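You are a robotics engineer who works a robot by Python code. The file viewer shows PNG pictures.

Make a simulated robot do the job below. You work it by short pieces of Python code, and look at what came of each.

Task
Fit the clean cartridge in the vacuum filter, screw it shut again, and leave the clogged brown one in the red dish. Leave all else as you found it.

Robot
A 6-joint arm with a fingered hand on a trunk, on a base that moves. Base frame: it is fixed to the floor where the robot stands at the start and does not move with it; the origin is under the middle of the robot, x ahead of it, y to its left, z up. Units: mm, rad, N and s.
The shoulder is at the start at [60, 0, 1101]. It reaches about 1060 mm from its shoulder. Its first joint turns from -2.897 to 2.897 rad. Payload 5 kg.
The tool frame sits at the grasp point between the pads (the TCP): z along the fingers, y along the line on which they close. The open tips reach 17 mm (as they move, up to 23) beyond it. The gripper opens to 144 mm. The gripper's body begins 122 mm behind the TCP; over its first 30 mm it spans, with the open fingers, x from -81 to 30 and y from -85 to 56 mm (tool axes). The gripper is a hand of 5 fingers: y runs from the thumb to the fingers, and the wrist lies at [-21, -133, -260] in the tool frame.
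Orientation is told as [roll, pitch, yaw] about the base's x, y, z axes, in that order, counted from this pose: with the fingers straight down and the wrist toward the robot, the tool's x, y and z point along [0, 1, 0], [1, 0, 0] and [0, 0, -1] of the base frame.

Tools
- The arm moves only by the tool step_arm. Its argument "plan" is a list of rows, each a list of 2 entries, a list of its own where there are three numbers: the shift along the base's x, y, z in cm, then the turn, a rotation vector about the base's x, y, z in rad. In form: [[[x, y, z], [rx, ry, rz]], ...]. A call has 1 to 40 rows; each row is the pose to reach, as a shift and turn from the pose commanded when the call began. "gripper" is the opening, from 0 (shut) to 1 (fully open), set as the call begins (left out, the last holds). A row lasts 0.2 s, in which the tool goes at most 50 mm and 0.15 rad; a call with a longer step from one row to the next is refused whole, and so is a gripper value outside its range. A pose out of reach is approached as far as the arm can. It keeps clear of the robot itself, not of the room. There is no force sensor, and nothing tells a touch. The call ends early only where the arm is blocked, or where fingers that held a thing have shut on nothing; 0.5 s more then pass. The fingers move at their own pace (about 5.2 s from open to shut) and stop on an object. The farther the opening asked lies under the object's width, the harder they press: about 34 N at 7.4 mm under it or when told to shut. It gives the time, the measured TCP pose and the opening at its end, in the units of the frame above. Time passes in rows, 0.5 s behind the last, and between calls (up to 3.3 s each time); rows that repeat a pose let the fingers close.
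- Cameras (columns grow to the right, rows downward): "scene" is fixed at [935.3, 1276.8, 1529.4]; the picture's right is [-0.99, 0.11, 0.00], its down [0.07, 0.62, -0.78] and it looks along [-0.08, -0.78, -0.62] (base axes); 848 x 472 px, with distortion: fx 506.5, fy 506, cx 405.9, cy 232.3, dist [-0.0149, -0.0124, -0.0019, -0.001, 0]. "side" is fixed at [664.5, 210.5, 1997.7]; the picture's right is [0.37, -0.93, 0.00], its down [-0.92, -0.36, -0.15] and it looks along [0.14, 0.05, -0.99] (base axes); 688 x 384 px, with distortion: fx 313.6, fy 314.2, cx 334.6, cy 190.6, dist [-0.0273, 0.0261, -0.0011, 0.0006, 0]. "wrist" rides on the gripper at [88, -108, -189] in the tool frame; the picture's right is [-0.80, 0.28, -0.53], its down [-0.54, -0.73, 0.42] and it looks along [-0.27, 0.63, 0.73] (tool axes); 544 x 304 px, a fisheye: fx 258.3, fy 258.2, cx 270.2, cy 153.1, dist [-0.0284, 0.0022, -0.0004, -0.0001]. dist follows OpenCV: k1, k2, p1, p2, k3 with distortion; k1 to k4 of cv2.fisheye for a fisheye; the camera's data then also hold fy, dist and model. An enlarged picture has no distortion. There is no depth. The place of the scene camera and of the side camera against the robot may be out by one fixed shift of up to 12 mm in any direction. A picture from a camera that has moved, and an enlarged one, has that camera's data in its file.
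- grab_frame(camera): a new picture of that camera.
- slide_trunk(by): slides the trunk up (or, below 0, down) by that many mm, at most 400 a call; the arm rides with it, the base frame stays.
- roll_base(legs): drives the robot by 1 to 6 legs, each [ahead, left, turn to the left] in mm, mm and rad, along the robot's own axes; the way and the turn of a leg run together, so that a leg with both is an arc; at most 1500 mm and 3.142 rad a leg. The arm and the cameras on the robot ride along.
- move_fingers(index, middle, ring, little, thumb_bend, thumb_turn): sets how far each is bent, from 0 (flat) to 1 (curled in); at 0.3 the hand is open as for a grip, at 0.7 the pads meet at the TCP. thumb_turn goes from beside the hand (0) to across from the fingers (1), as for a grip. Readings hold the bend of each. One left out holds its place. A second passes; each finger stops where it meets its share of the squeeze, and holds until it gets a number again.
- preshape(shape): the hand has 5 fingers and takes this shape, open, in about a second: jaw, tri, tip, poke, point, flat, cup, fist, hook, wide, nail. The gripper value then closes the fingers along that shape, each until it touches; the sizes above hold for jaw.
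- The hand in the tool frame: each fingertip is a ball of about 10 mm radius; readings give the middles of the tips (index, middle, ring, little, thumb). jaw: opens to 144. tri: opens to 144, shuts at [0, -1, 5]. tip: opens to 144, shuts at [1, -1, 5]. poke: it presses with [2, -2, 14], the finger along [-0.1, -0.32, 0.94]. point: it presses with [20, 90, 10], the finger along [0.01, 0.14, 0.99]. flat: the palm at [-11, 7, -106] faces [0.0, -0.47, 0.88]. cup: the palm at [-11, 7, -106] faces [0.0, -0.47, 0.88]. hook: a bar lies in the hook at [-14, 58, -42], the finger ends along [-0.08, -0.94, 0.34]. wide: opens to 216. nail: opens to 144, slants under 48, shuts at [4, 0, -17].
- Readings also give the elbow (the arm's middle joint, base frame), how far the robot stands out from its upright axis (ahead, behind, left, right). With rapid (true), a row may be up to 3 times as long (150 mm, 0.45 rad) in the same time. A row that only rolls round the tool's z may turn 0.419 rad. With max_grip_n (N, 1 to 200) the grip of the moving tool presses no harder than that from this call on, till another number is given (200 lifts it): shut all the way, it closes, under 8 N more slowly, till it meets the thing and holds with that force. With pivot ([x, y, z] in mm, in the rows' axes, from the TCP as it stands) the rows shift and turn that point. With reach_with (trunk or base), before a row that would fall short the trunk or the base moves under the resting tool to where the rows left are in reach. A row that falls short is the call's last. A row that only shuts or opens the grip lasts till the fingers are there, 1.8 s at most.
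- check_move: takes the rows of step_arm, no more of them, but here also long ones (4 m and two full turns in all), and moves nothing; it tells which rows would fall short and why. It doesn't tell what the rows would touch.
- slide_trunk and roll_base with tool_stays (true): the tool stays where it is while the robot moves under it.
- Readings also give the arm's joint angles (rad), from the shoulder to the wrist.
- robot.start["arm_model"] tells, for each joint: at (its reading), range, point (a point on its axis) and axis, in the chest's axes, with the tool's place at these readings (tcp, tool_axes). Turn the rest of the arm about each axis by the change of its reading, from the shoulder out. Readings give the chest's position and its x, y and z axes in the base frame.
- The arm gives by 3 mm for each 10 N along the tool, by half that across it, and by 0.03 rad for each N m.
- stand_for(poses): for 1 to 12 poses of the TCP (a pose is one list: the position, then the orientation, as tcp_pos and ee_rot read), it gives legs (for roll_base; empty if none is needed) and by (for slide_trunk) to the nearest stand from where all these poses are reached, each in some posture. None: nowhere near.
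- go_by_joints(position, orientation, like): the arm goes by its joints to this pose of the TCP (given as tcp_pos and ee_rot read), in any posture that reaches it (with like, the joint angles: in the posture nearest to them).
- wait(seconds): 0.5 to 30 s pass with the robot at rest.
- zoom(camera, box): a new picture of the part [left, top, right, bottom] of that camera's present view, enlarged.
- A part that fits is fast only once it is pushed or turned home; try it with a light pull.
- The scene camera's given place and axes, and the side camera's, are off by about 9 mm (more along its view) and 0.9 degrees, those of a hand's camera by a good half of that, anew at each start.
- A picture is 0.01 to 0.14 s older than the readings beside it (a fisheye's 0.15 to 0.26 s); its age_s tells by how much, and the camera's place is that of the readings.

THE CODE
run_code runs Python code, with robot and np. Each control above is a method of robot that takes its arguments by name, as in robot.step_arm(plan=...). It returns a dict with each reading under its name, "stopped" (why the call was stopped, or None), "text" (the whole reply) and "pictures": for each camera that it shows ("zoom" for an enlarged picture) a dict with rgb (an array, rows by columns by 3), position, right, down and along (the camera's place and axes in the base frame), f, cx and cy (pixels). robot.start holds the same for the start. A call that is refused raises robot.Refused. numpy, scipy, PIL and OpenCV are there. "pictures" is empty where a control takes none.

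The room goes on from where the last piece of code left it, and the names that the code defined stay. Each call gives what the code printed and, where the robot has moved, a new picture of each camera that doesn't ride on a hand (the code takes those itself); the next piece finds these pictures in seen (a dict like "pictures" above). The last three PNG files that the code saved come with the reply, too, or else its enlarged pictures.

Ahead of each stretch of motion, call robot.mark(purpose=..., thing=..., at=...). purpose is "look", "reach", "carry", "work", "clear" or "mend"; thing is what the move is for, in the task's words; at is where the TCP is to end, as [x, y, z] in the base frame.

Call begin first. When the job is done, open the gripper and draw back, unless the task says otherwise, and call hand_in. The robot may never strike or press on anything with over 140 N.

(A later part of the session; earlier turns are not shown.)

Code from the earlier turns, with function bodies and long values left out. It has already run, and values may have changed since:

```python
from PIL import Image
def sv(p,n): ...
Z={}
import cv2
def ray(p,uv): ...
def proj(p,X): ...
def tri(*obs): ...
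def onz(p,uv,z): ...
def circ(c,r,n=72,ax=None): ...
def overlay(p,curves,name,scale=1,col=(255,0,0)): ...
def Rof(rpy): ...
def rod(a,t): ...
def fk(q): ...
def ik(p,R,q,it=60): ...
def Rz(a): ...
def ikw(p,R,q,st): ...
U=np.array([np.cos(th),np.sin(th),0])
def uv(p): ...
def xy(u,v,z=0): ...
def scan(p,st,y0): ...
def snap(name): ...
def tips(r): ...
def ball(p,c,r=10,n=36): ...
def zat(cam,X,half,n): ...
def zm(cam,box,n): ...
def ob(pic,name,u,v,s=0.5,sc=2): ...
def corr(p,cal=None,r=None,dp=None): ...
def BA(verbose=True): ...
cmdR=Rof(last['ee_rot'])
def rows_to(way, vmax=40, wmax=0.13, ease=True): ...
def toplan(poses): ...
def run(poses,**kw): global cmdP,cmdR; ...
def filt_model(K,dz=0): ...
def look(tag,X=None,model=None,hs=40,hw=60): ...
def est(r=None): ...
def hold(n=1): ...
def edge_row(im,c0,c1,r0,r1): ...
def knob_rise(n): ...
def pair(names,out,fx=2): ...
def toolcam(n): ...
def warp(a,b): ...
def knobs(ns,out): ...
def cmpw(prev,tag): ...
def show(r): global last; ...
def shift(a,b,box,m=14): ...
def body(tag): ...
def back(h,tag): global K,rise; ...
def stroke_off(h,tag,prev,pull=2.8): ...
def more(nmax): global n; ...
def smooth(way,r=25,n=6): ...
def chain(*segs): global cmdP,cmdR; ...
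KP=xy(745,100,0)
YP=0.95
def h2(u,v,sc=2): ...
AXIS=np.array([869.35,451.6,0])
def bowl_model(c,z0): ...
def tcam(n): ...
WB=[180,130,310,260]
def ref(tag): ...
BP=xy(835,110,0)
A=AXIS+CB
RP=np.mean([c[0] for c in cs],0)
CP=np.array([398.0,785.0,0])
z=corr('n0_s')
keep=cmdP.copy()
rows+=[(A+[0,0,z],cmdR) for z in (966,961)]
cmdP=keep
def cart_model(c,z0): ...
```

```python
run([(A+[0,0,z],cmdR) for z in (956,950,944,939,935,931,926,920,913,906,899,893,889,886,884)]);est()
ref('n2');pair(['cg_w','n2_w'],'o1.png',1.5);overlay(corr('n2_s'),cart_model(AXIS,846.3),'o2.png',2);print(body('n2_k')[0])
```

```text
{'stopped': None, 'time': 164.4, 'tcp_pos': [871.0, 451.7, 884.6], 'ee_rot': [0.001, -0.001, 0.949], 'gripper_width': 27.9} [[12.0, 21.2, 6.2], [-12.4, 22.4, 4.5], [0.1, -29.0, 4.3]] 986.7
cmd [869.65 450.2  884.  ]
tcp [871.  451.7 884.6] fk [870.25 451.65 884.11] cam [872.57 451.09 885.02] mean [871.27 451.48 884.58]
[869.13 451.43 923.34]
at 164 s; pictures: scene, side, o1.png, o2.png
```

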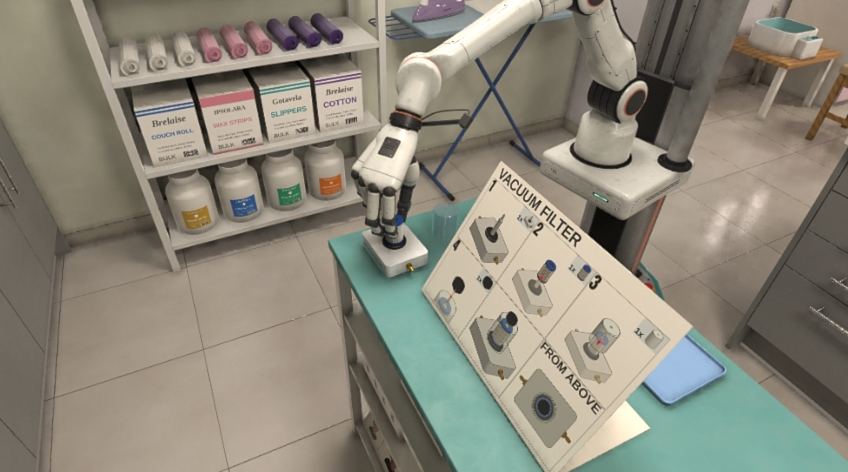

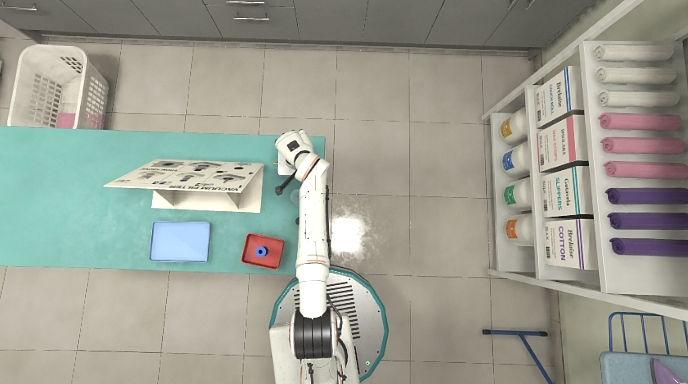

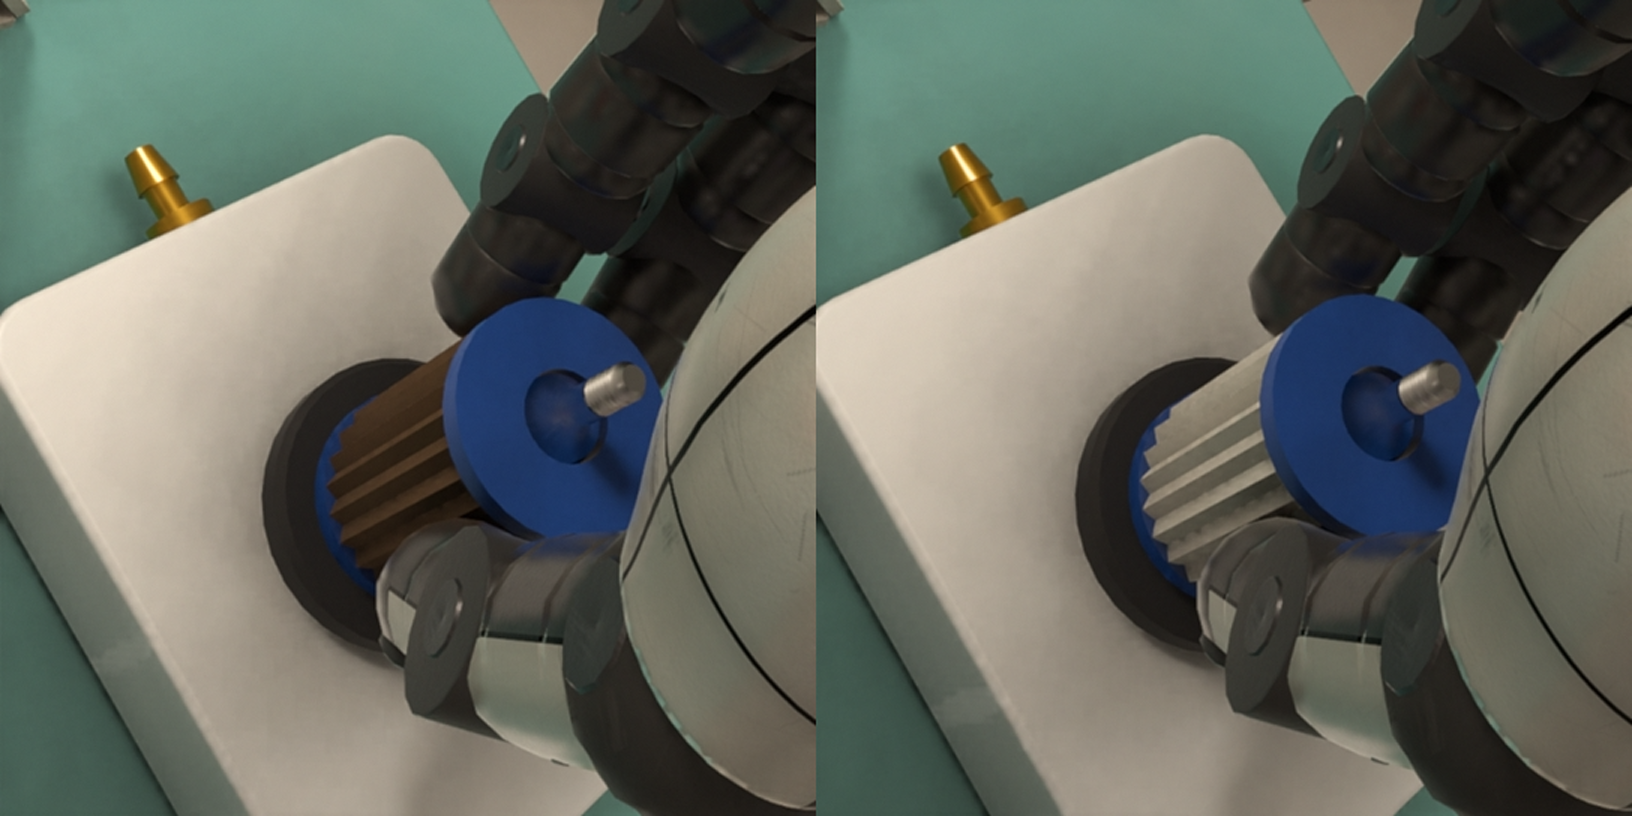

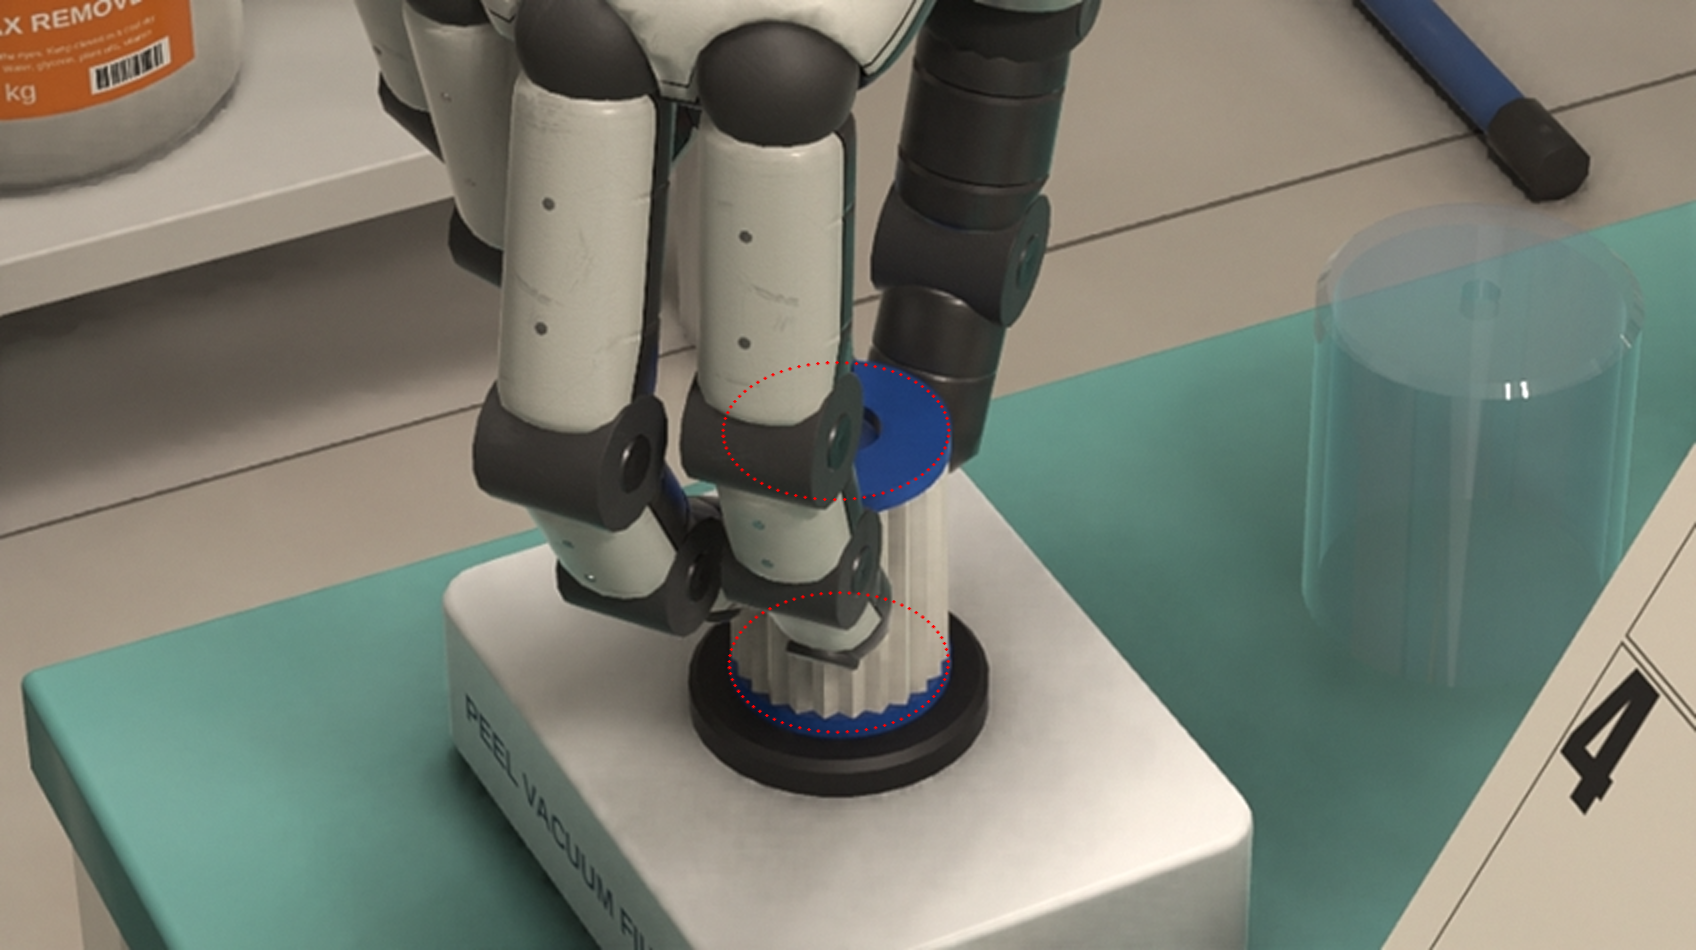

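```python
robot.mark(purpose='clear',thing='clean cartridge',at=[869,451,950])
run(hold(1),gripper=0.36)
robot.mark(purpose='reach',thing='clear bowl of the vacuum filter',at=[BP[0],BP[1],854])
rows=chain(([(A+[0,0,962],YP),(A+[0,0,968]-60*U,YP),(BP+[0,0,935],YP),(BP+[0,0,890],YP)],dict(r=[20,20,20],vmax=26)),([(BP+[0,0,854],YP)],dict(vmax=15)))
print([np.r_[uv(p),p[2]].round() for p,_ in rows])
run(rows,gripper=0.52);est()
ref('b2');pair(['bd_w','b2_w'],'o1.png',1.5)
Image.fromarray(cv2.resize(np.hstack([Z[k]['rgb'][80:450,280:560] for k in ['nk_s','b2_k']]),None,fx=2.7,fy=2.7,interpolation=cv2.INTER_CUBIC)).save('o2.png')
print(shift(Z['nk_s']['rgb'],Z['b2_k']['rgb'],(335,160,495,245)))
```

```text
{'stopped': None, 'time': 165.9, 'tcp_pos': [870.5, 449.0, 883.3], 'ee_rot': [0.001, 0.001, 0.949], 'gripper_width': 52.3} [[12.4, 35.6, 5.6], [-12.2, 36.3, 5.1], [0.3, -37.1, 3.9]] 986.7
cmd [869.65 450.2  884.  ]
[array([970., 131., 897.]), array([970., 131., 922.]), array([970., 131., 948.]), array([952., 131., 964.]), array([927., 131., 966.]), array([902., 127., 962.]), array([878., 122., 954.]), array([856., 116., 944.]), array([838., 111., 928.]), array([835., 110., 903.]), array([835., 110., 890.]), array([835., 110., 884.]), array([835., 110., 872.]), array([835., 110., 860.]), array([835., 110., 854.])]
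{'stopped': None, 'time': 169.5, 'tcp_pos': [748.7, 385.7, 852.6], 'ee_rot': [0.001, 0.001, 0.949], 'gripper_width': 73.4} [[11.7, 46.8, 6.3], [-12.3, 48.5, 5.3], [0.2, -49.3, 4.2]] 986.7
cmd [749.08 384.97 854.  ]
tcp [748.7 385.7 852.6] fk [748.73 385.93 852.97] cam [751.25 386.38 853.7 ] mean [749.56 386.01 853.09]
[ 1.17 -1.06  0.41]
at 170 s; pictures: scene, side, o1.png, o2.png
```

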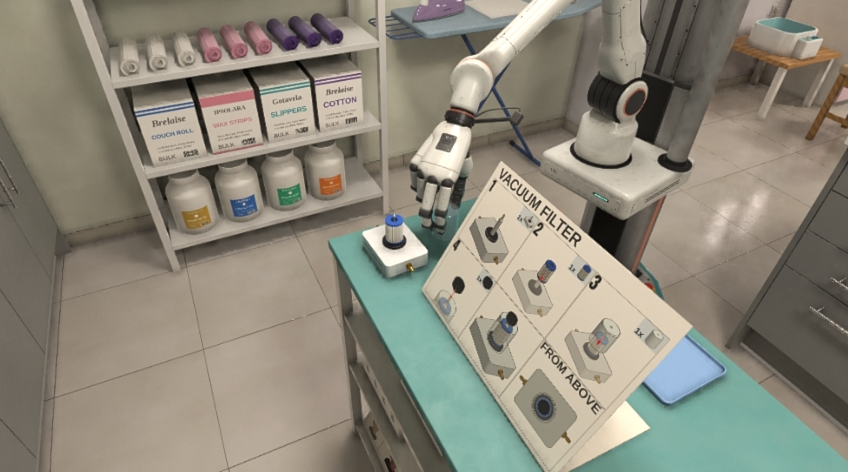

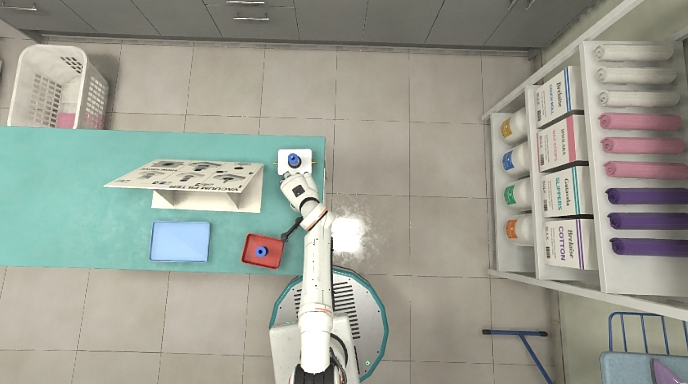

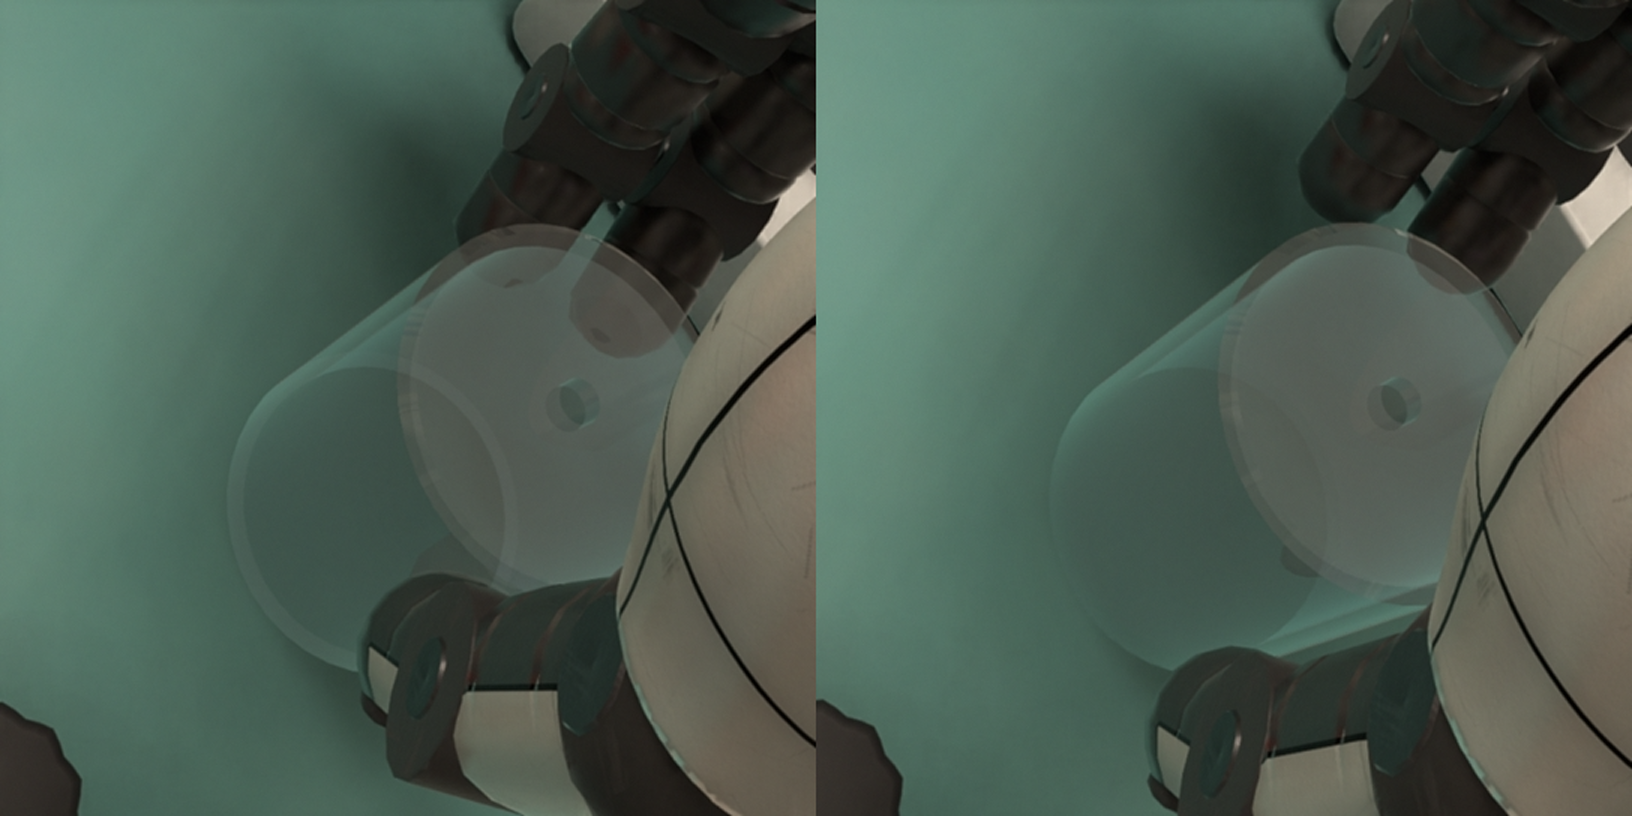

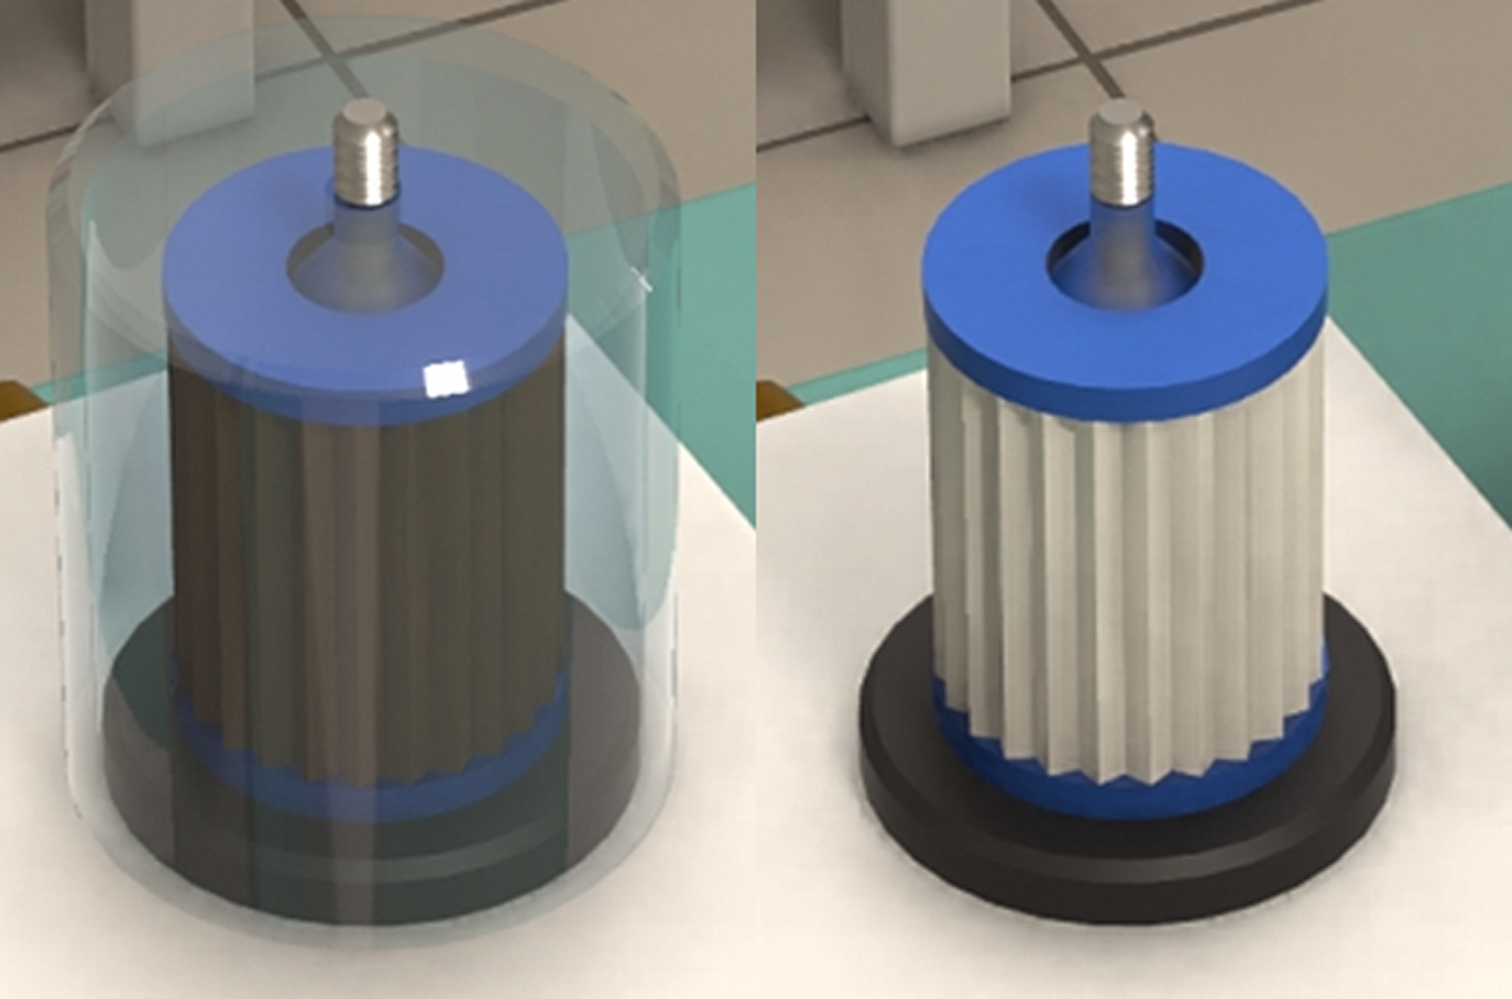

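```python
s1=shift(Z['nk_s']['rgb'],Z['b2_k']['rgb'],(335,160,495,245));s2=shift(Z['nk_t']['rgb'],Z['b2_t']['rgb'],(250,85,405,200));print(s1,s2)
print('cart top',tri((corr('nk_s'),np.array(h2(830,357))+s1[:2]),(corr('nk_t'),np.array(h2(653,323))+s2[:2])))
run([(BP+[0.4,-0.4,854.8],cmdR)]*6,gripper=0.0,max_grip_n=25);zm('wrist',WB,'b3_w')
assert 44<last['gripper_width']<56
robot.mark(purpose='carry',thing='clear bowl of the vacuum filter',at=[869,451,891])
rows=[(cmdP+[0,0,z],cmdR) for z in (4,15)];keep=cmdP.copy();cmdP=rows[-1][0].copy()
rows+=chain(([(BP+[0,0,990],YP),(A+[0,0,1004],YP),(A+[0,0,982],YP)],dict(r=[35,20],vmax=25,ease=False)))
rows+=[(A+[0,0,z],cmdR) for z in (976,970,962,954,946,936,926,917,910,906)];cmdP=keep
print([np.r_[uv(p),p[2]].round() for p,_ in rows])
run(rows);est();ref('b4');pair(['bl_w2','b4_w2'],'o1.png',1.5);pair(['bl_w','b4_w'],'o3.png',1.5)
def crops(ns,out): Image.fromarray(cv2.resize(np.hstack([Z[k]['rgb'][20:450,280:560] for k in ns]),None,fx=2.4,fy=2.4,interpolation=cv2.INTER_CUBIC)).save(out)
crops(['bl_k','b4_k'],'o2.png')
```

```text
[ 1.17 -1.06  0.41] [0.54 1.38 0.74]
cart top (array([869.23, 451.14, 896.36]), [0.0, 0.0])
{'stopped': None, 'time': 172.0, 'tcp_pos': [750.3, 385.9, 853.8], 'ee_rot': [-0.001, 0.001, 0.949], 'gripper_width': 49.3} [[12.2, 33.6, 5.9], [-12.6, 34.0, 4.6], [0.3, -37.6, 4.2]] 986.7
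cmd [749.48 384.57 854.8 ]
[array([835., 109., 859.]), array([835., 109., 870.]), array([835., 110., 893.]), array([835., 110., 917.]), array([835., 110., 940.]), array([837., 110., 963.]), array([850., 112., 981.]), array([871., 116., 991.]), array([894., 119., 996.]), array([917., 123., 998.]), array([ 940.,  126., 1001.]), array([ 963.,  130., 1002.]), array([970., 131., 982.]), array([970., 131., 976.]), array([970., 131., 970.]), array([970., 131., 962.]), array([970., 131., 954.]), array([970., 131., 946.]), array([970., 131., 936.]), array([970., 131., 926.]), array([970., 131., 917.]), array([970., 131., 910.]), array([970., 131., 906.])]
{'stopped': None, 'time': 176.9, 'tcp_pos': [869.8, 450.2, 906.4], 'ee_rot': [-0.001, 0.001, 0.949], 'gripper_width': 48.7} [[12.2, 33.6, 5.9], [-12.6, 34.0, 4.6], [0.3, -37.6, 4.2]] 986.7
cmd [869.65 450.2  906.  ]
tcp [869.8 450.2 906.4] fk [870.96 451.07 906.15] cam [873.15 450.76 906.48] mean [871.3  450.68 906.34]
at 177 s; pictures: scene, side, o1.png, o3.png, o2.png
```

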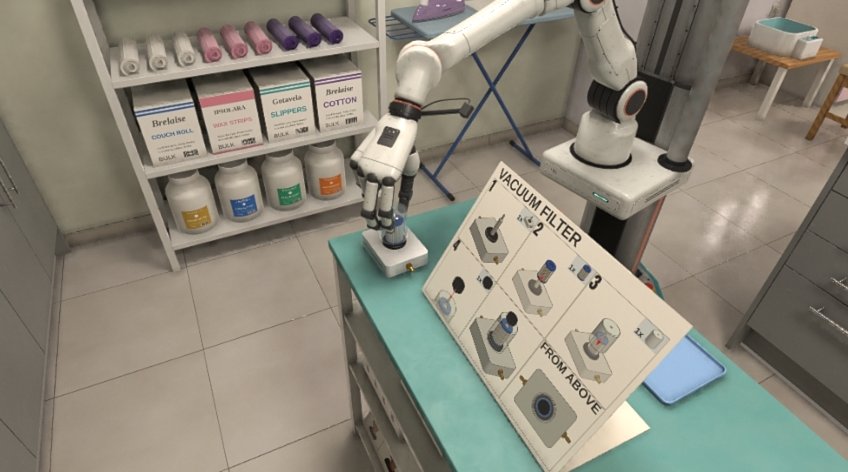

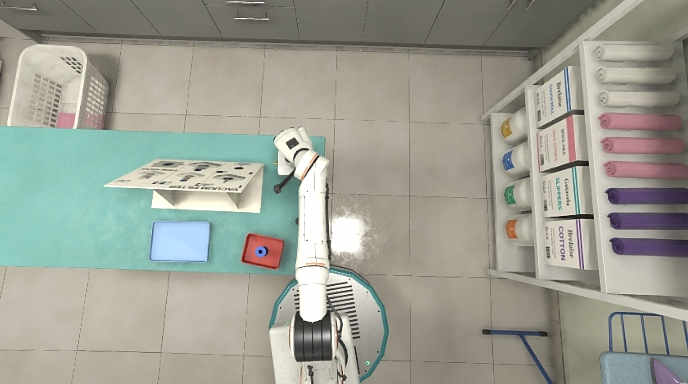

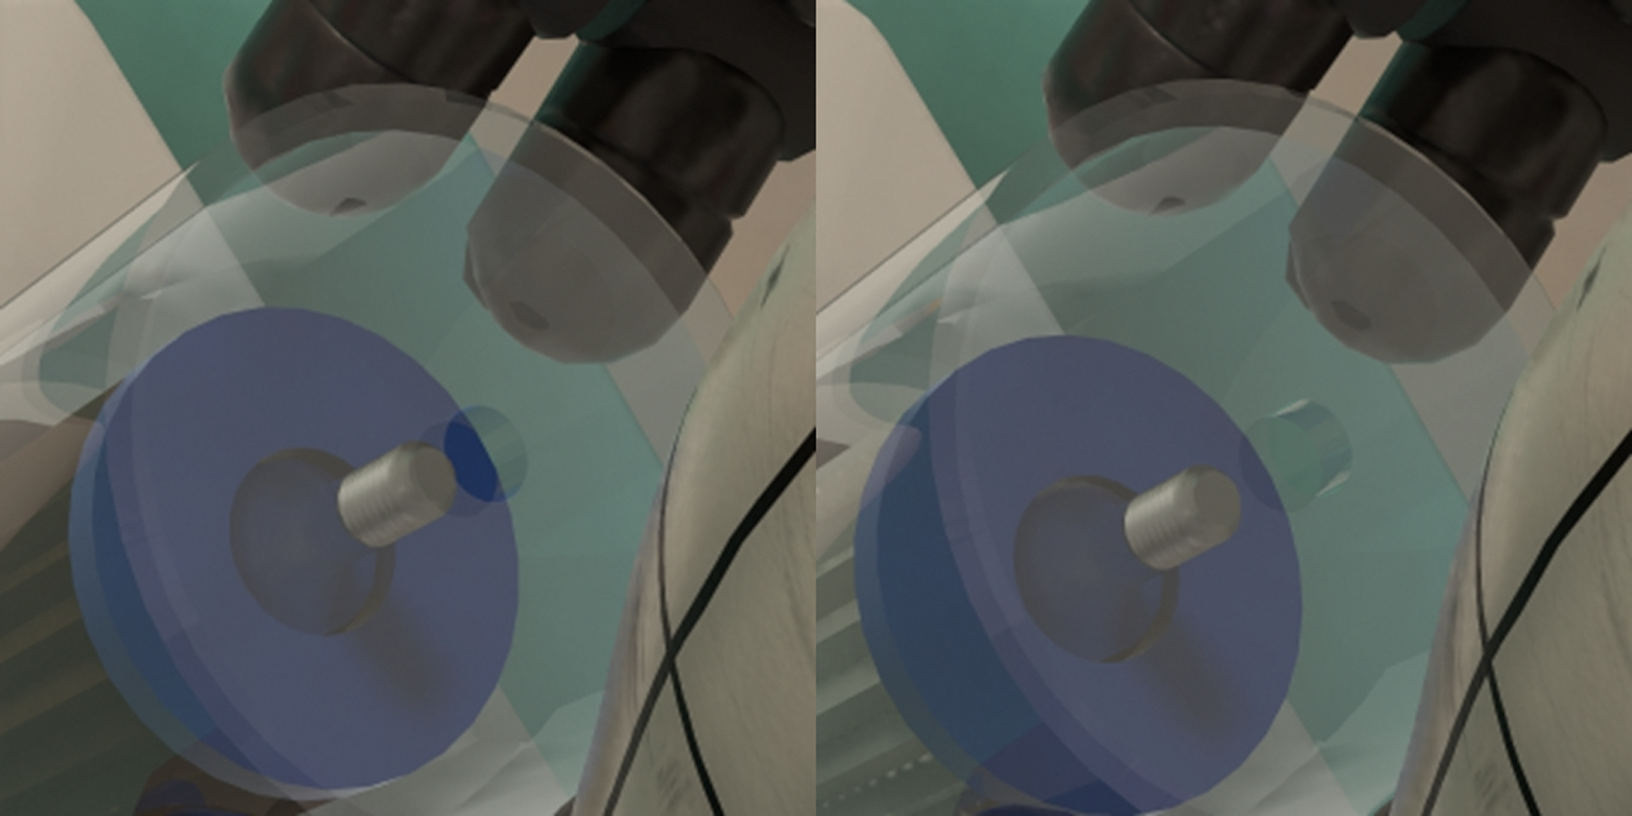

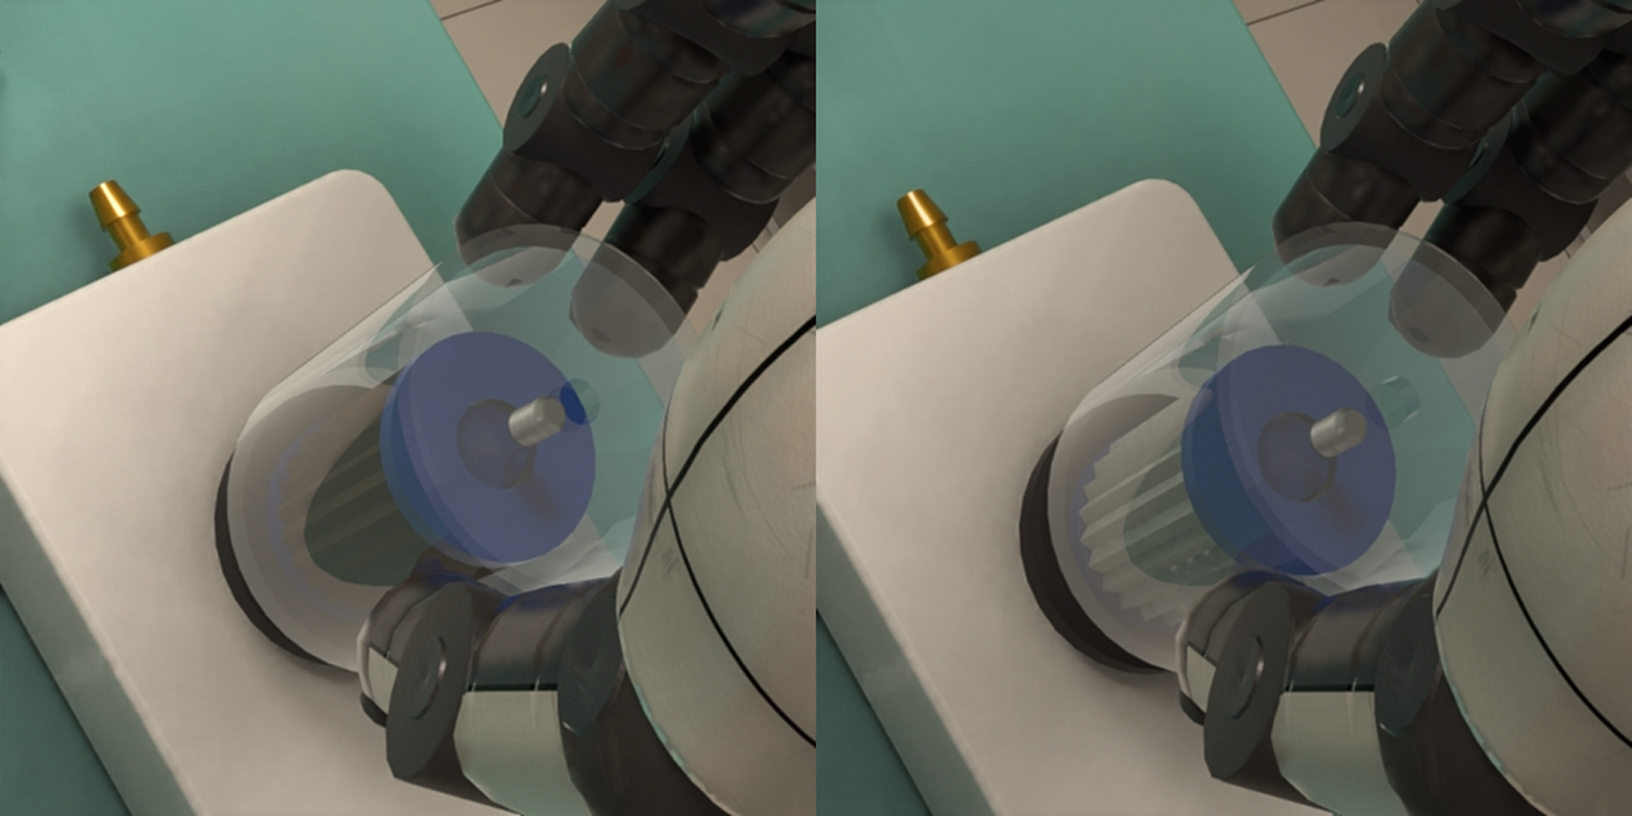

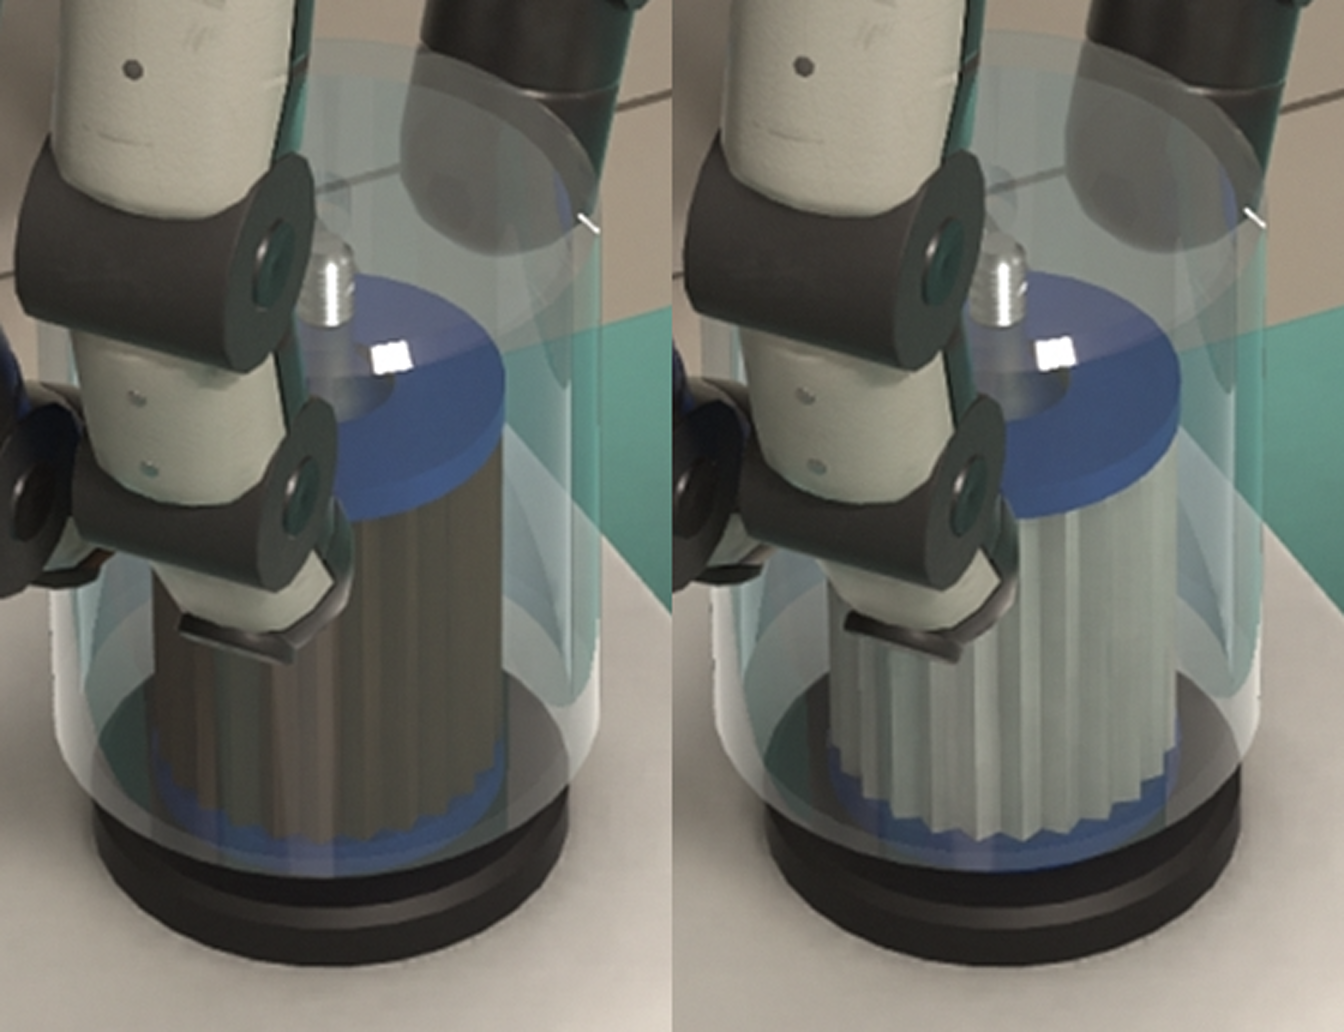

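```python
def jac(p,X): return np.stack([(proj(p,X+e)[0]-proj(p,X-e)[0])/2 for e in np.eye(3)],1)
ST=np.array([869.35,451.65,914.3])
Jw=jac(corr('b4_w2'),ST+[0,0,3]);Js=jac(corr('b4_k'),ST+[0,0,3]);print(Jw,Js)
print(shift(Z['nk_s']['rgb'],Z['bl_k']['rgb'],(515,200,545,300)),shift(Z['bl_k']['rgb'],Z['b4_k']['rgb'],(460,30,545,130)))
# scene offsets of the bowl top against the seated picture, wrist offsets hole minus stud top
seat_hole=ST+[0,0,-9.1]
for nm,ds,dw in [('bl',(-2.0,35.8-85.5),(51,-23)),('b4',(-5.6,32.5-85.5),(89,-51))]:
    M=np.vstack([Js/4,Jw/9]);b=np.r_[(np.array(ds)+Js@(seat_hole-ST))/4,np.array(dw)/1.5/9]
    x=np.linalg.lstsq(M,b,rcond=None)[0];print(nm,x,M@x-b)
```

```text
[[ 7.59 -2.09  4.74]
 [-0.86 -8.92 -2.63]] [[-4.02  0.31 -0.04]
 [ 0.21  2.39 -3.24]]
[-0.86 -1.37  0.79] [-2.42 -2.    0.91]
bl [ 0.43 -0.14  6.23] [-0.09 -0.06 -0.11 -0.02]
b4 [1.89 1.18 8.72] [-0.58 -0.39 -0.68 -0.12]
at 177 s; pictures: none, as the robot has not moved
```

```python
A2=A+[-1.4,-0.9,0]
run([(A2+[0,0,z],cmdR) for z in (904.5,903,901.5,900,898,896,894,892,890,888,887)]);est()
ref('b5');pair(['bg_w2','b5_w2'],'o1.png',1.5);crops(['bg_k','b5_k'],'o2.png');print(body('b5_k')[0])
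```

```text
{'stopped': None, 'time': 179.4, 'tcp_pos': [868.7, 450.3, 887.6], 'ee_rot': [-0.001, -0.001, 0.949], 'gripper_width': 49.2} [[12.5, 33.6, 4.4], [-12.6, 34.0, 4.6], [0.3, -37.6, 4.2]] 986.8
cmd [868.25 449.3  887.  ]
tcp [868.7 450.3 887.6] fk [868.77 450.27 888.88] cam [871.27 450.57 890.1 ] mean [869.58 450.38 888.86]
[869.01 451.57 923.34]
at 179 s; pictures: scene, side, o1.png, o2.png
```

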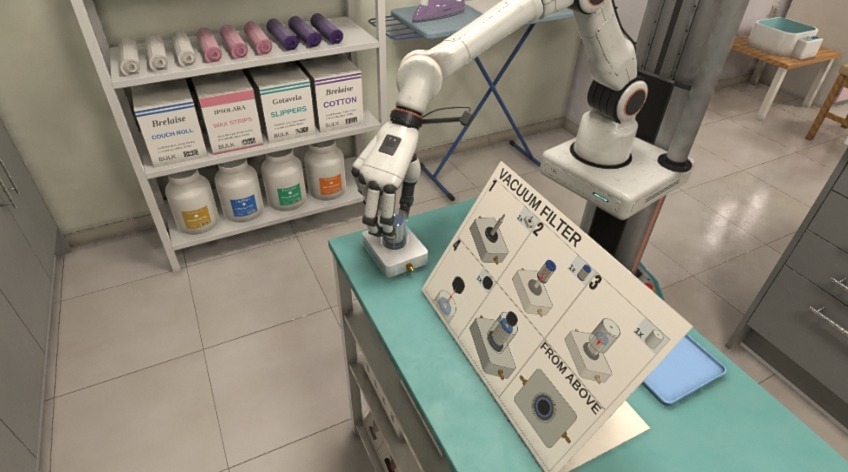

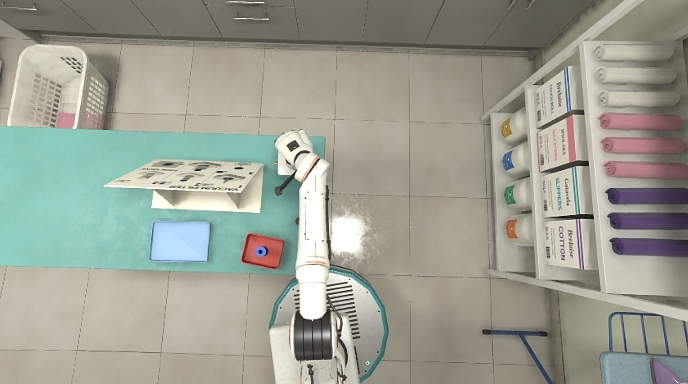

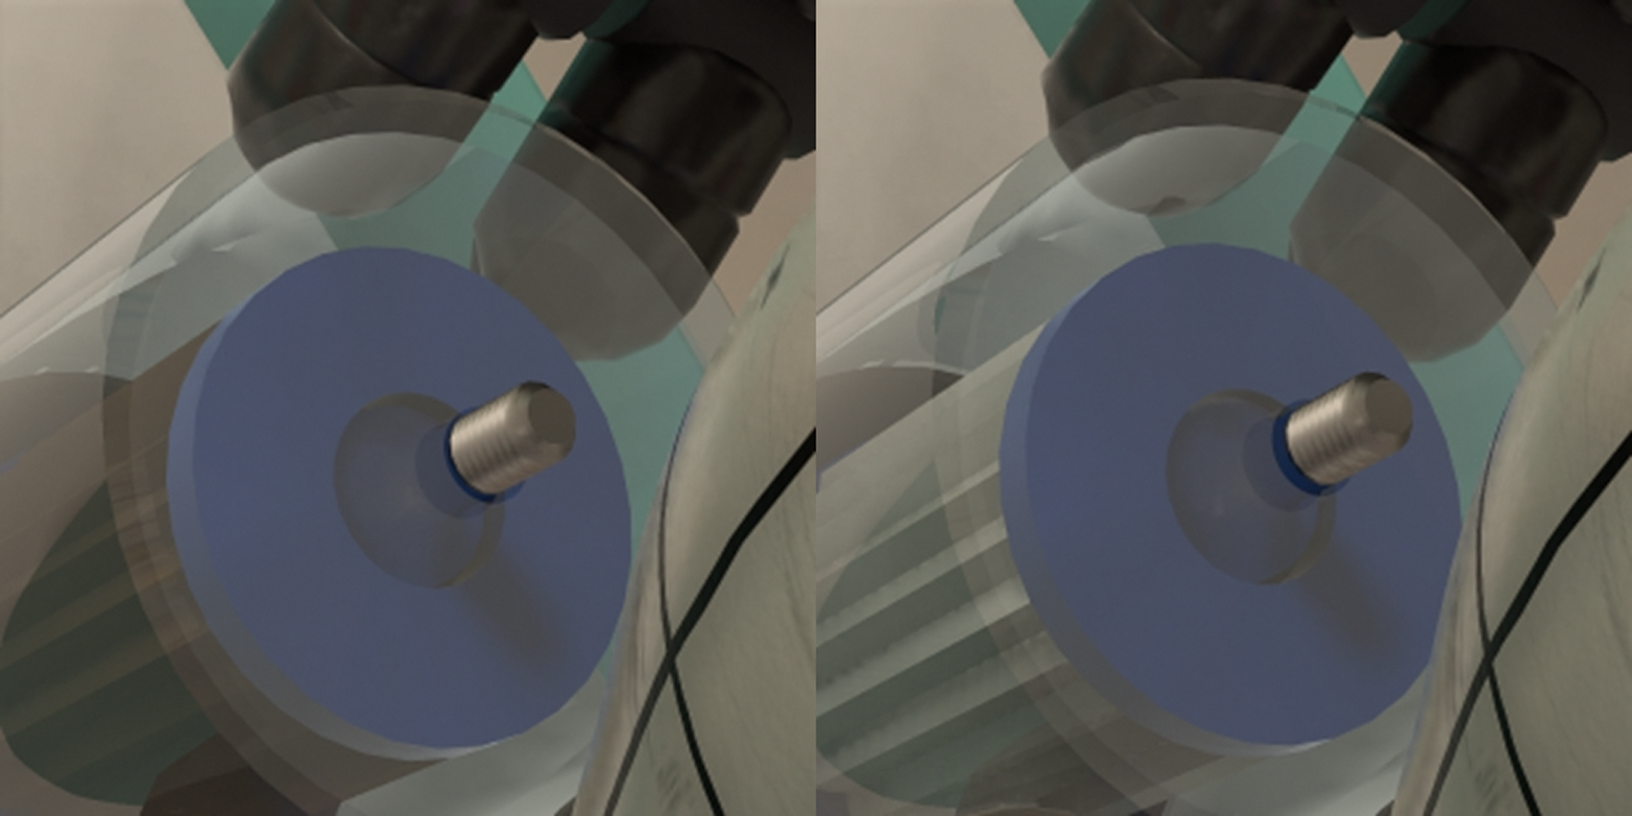

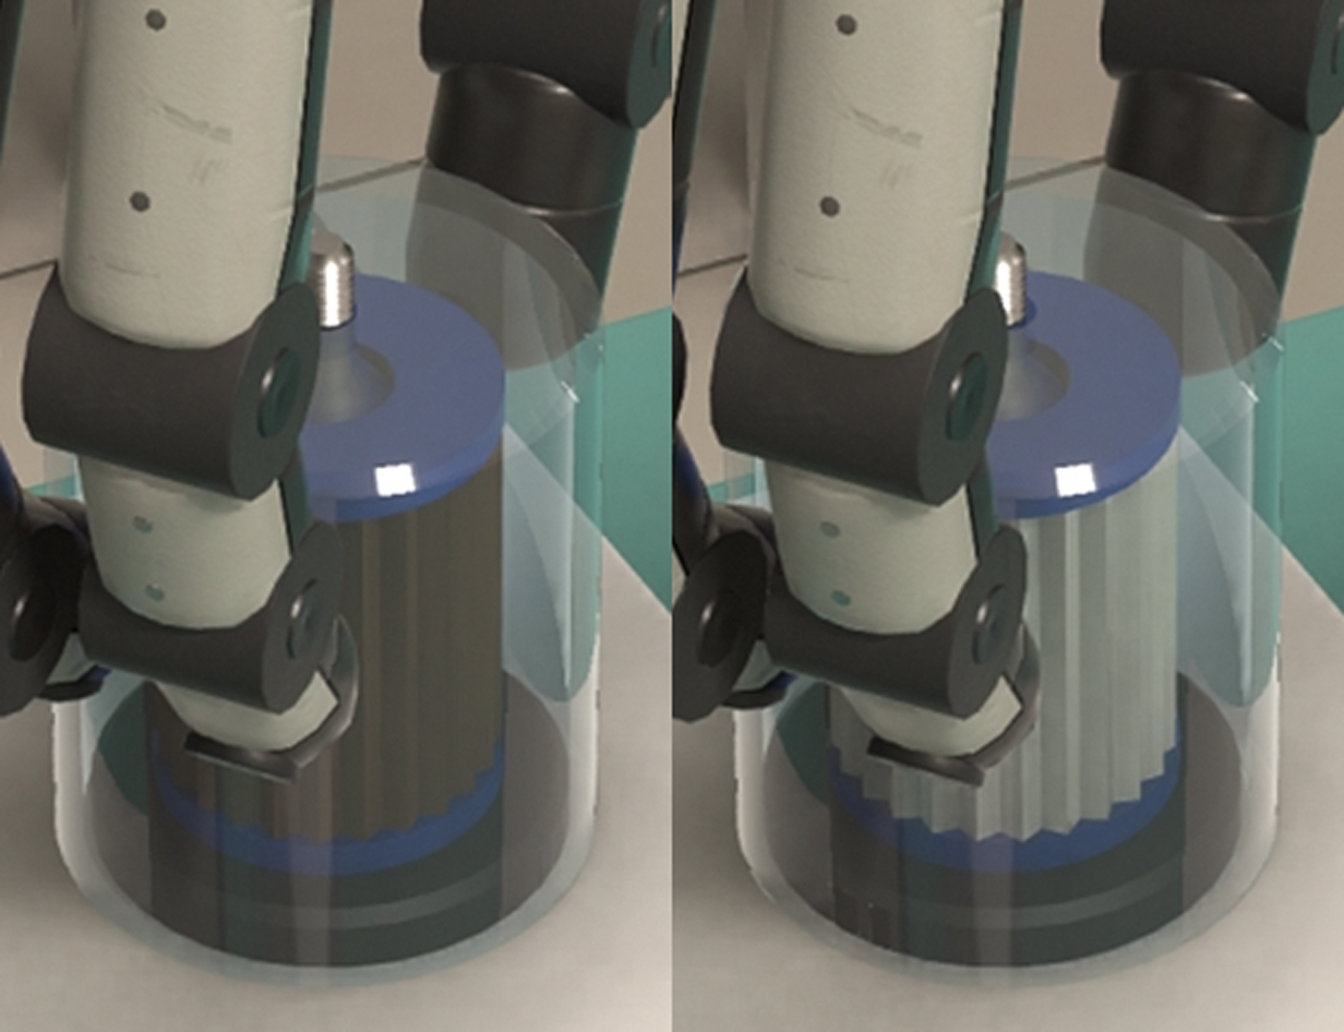

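```python
robot.mark(purpose='clear',thing='clear bowl of the vacuum filter',at=[869,451,955])
run([(A2+[0,0,888.5],cmdR)]*5+[(A2+[0,0,z],cmdR) for z in (896,912,932,950)],gripper=0.5)
robot.mark(purpose='reach',thing='knob of the vacuum filter',at=[KP[0],KP[1],820])
rows=chain(([(KP+[0,0,925],YP),(KP+[0,0,850],YP)],dict(r=[30],vmax=32)),([(KP+[0.3,0.3,820.5],YP)],dict(vmax=13)))
print([np.r_[uv(p),p[2]].round() for p,_ in rows])
run(rows,gripper=0.32);est()
zm('wrist',[225,165,295,235],'k20_w');pair(['kd_w','k20_w'],'o1.png',1.5)
zm('scene',[370,198,420,256],'b6_k');zm('side',[278,146,310,174],'b6_t');crops(['nk_s','b6_k'],'o2.png');pair(['nk_t','b6_t'],'o3.png',1.2)
print(shift(Z['nk_s']['rgb'],Z['b6_k']['rgb'],(398,112,432,150)),shift(Z['nk_t']['rgb'],Z['b6_t']['rgb'],(303,131,332,160)))
```

```text
{'stopped': None, 'time': 181.7, 'tcp_pos': [869.0, 450.3, 950.4], 'ee_rot': [-0.001, 0.001, 0.949], 'gripper_width': 71.3} [[13.5, 45.6, 6.0], [-13.6, 45.4, 6.1], [-0.2, -47.3, 3.6]] 986.7
cmd [868.25 449.3  950.  ]
[array([954., 128., 948.]), array([926., 125., 945.]), array([897., 121., 942.]), array([868., 117., 939.]), array([839., 113., 936.]), array([811., 109., 932.]), array([782., 105., 929.]), array([755., 101., 920.]), array([745., 100., 894.]), array([745., 100., 865.]), array([745., 100., 850.]), array([745., 100., 845.]), array([745., 100., 835.]), array([745., 100., 825.]), array([745., 100., 820.])]
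{'stopped': None, 'time': 185.2, 'tcp_pos': [668.5, 346.7, 820.4], 'ee_rot': [-0.001, 0.001, 0.949], 'gripper_width': 45.7} [[11.9, 32.9, 5.6], [-12.9, 32.1, 4.5], [0.2, -33.7, 3.7]] 986.8
cmd [668.02 345.53 820.5 ]
tcp [668.5 346.7 820.4] fk [669.   346.15 820.73] cam [670.25 346.56 820.48] mean [669.25 346.47 820.54]
[ 0.02 -0.05  0.96] [-0.01  0.09  0.94]
at 185 s; pictures: scene, side, o1.png, o2.png, o3.png
```

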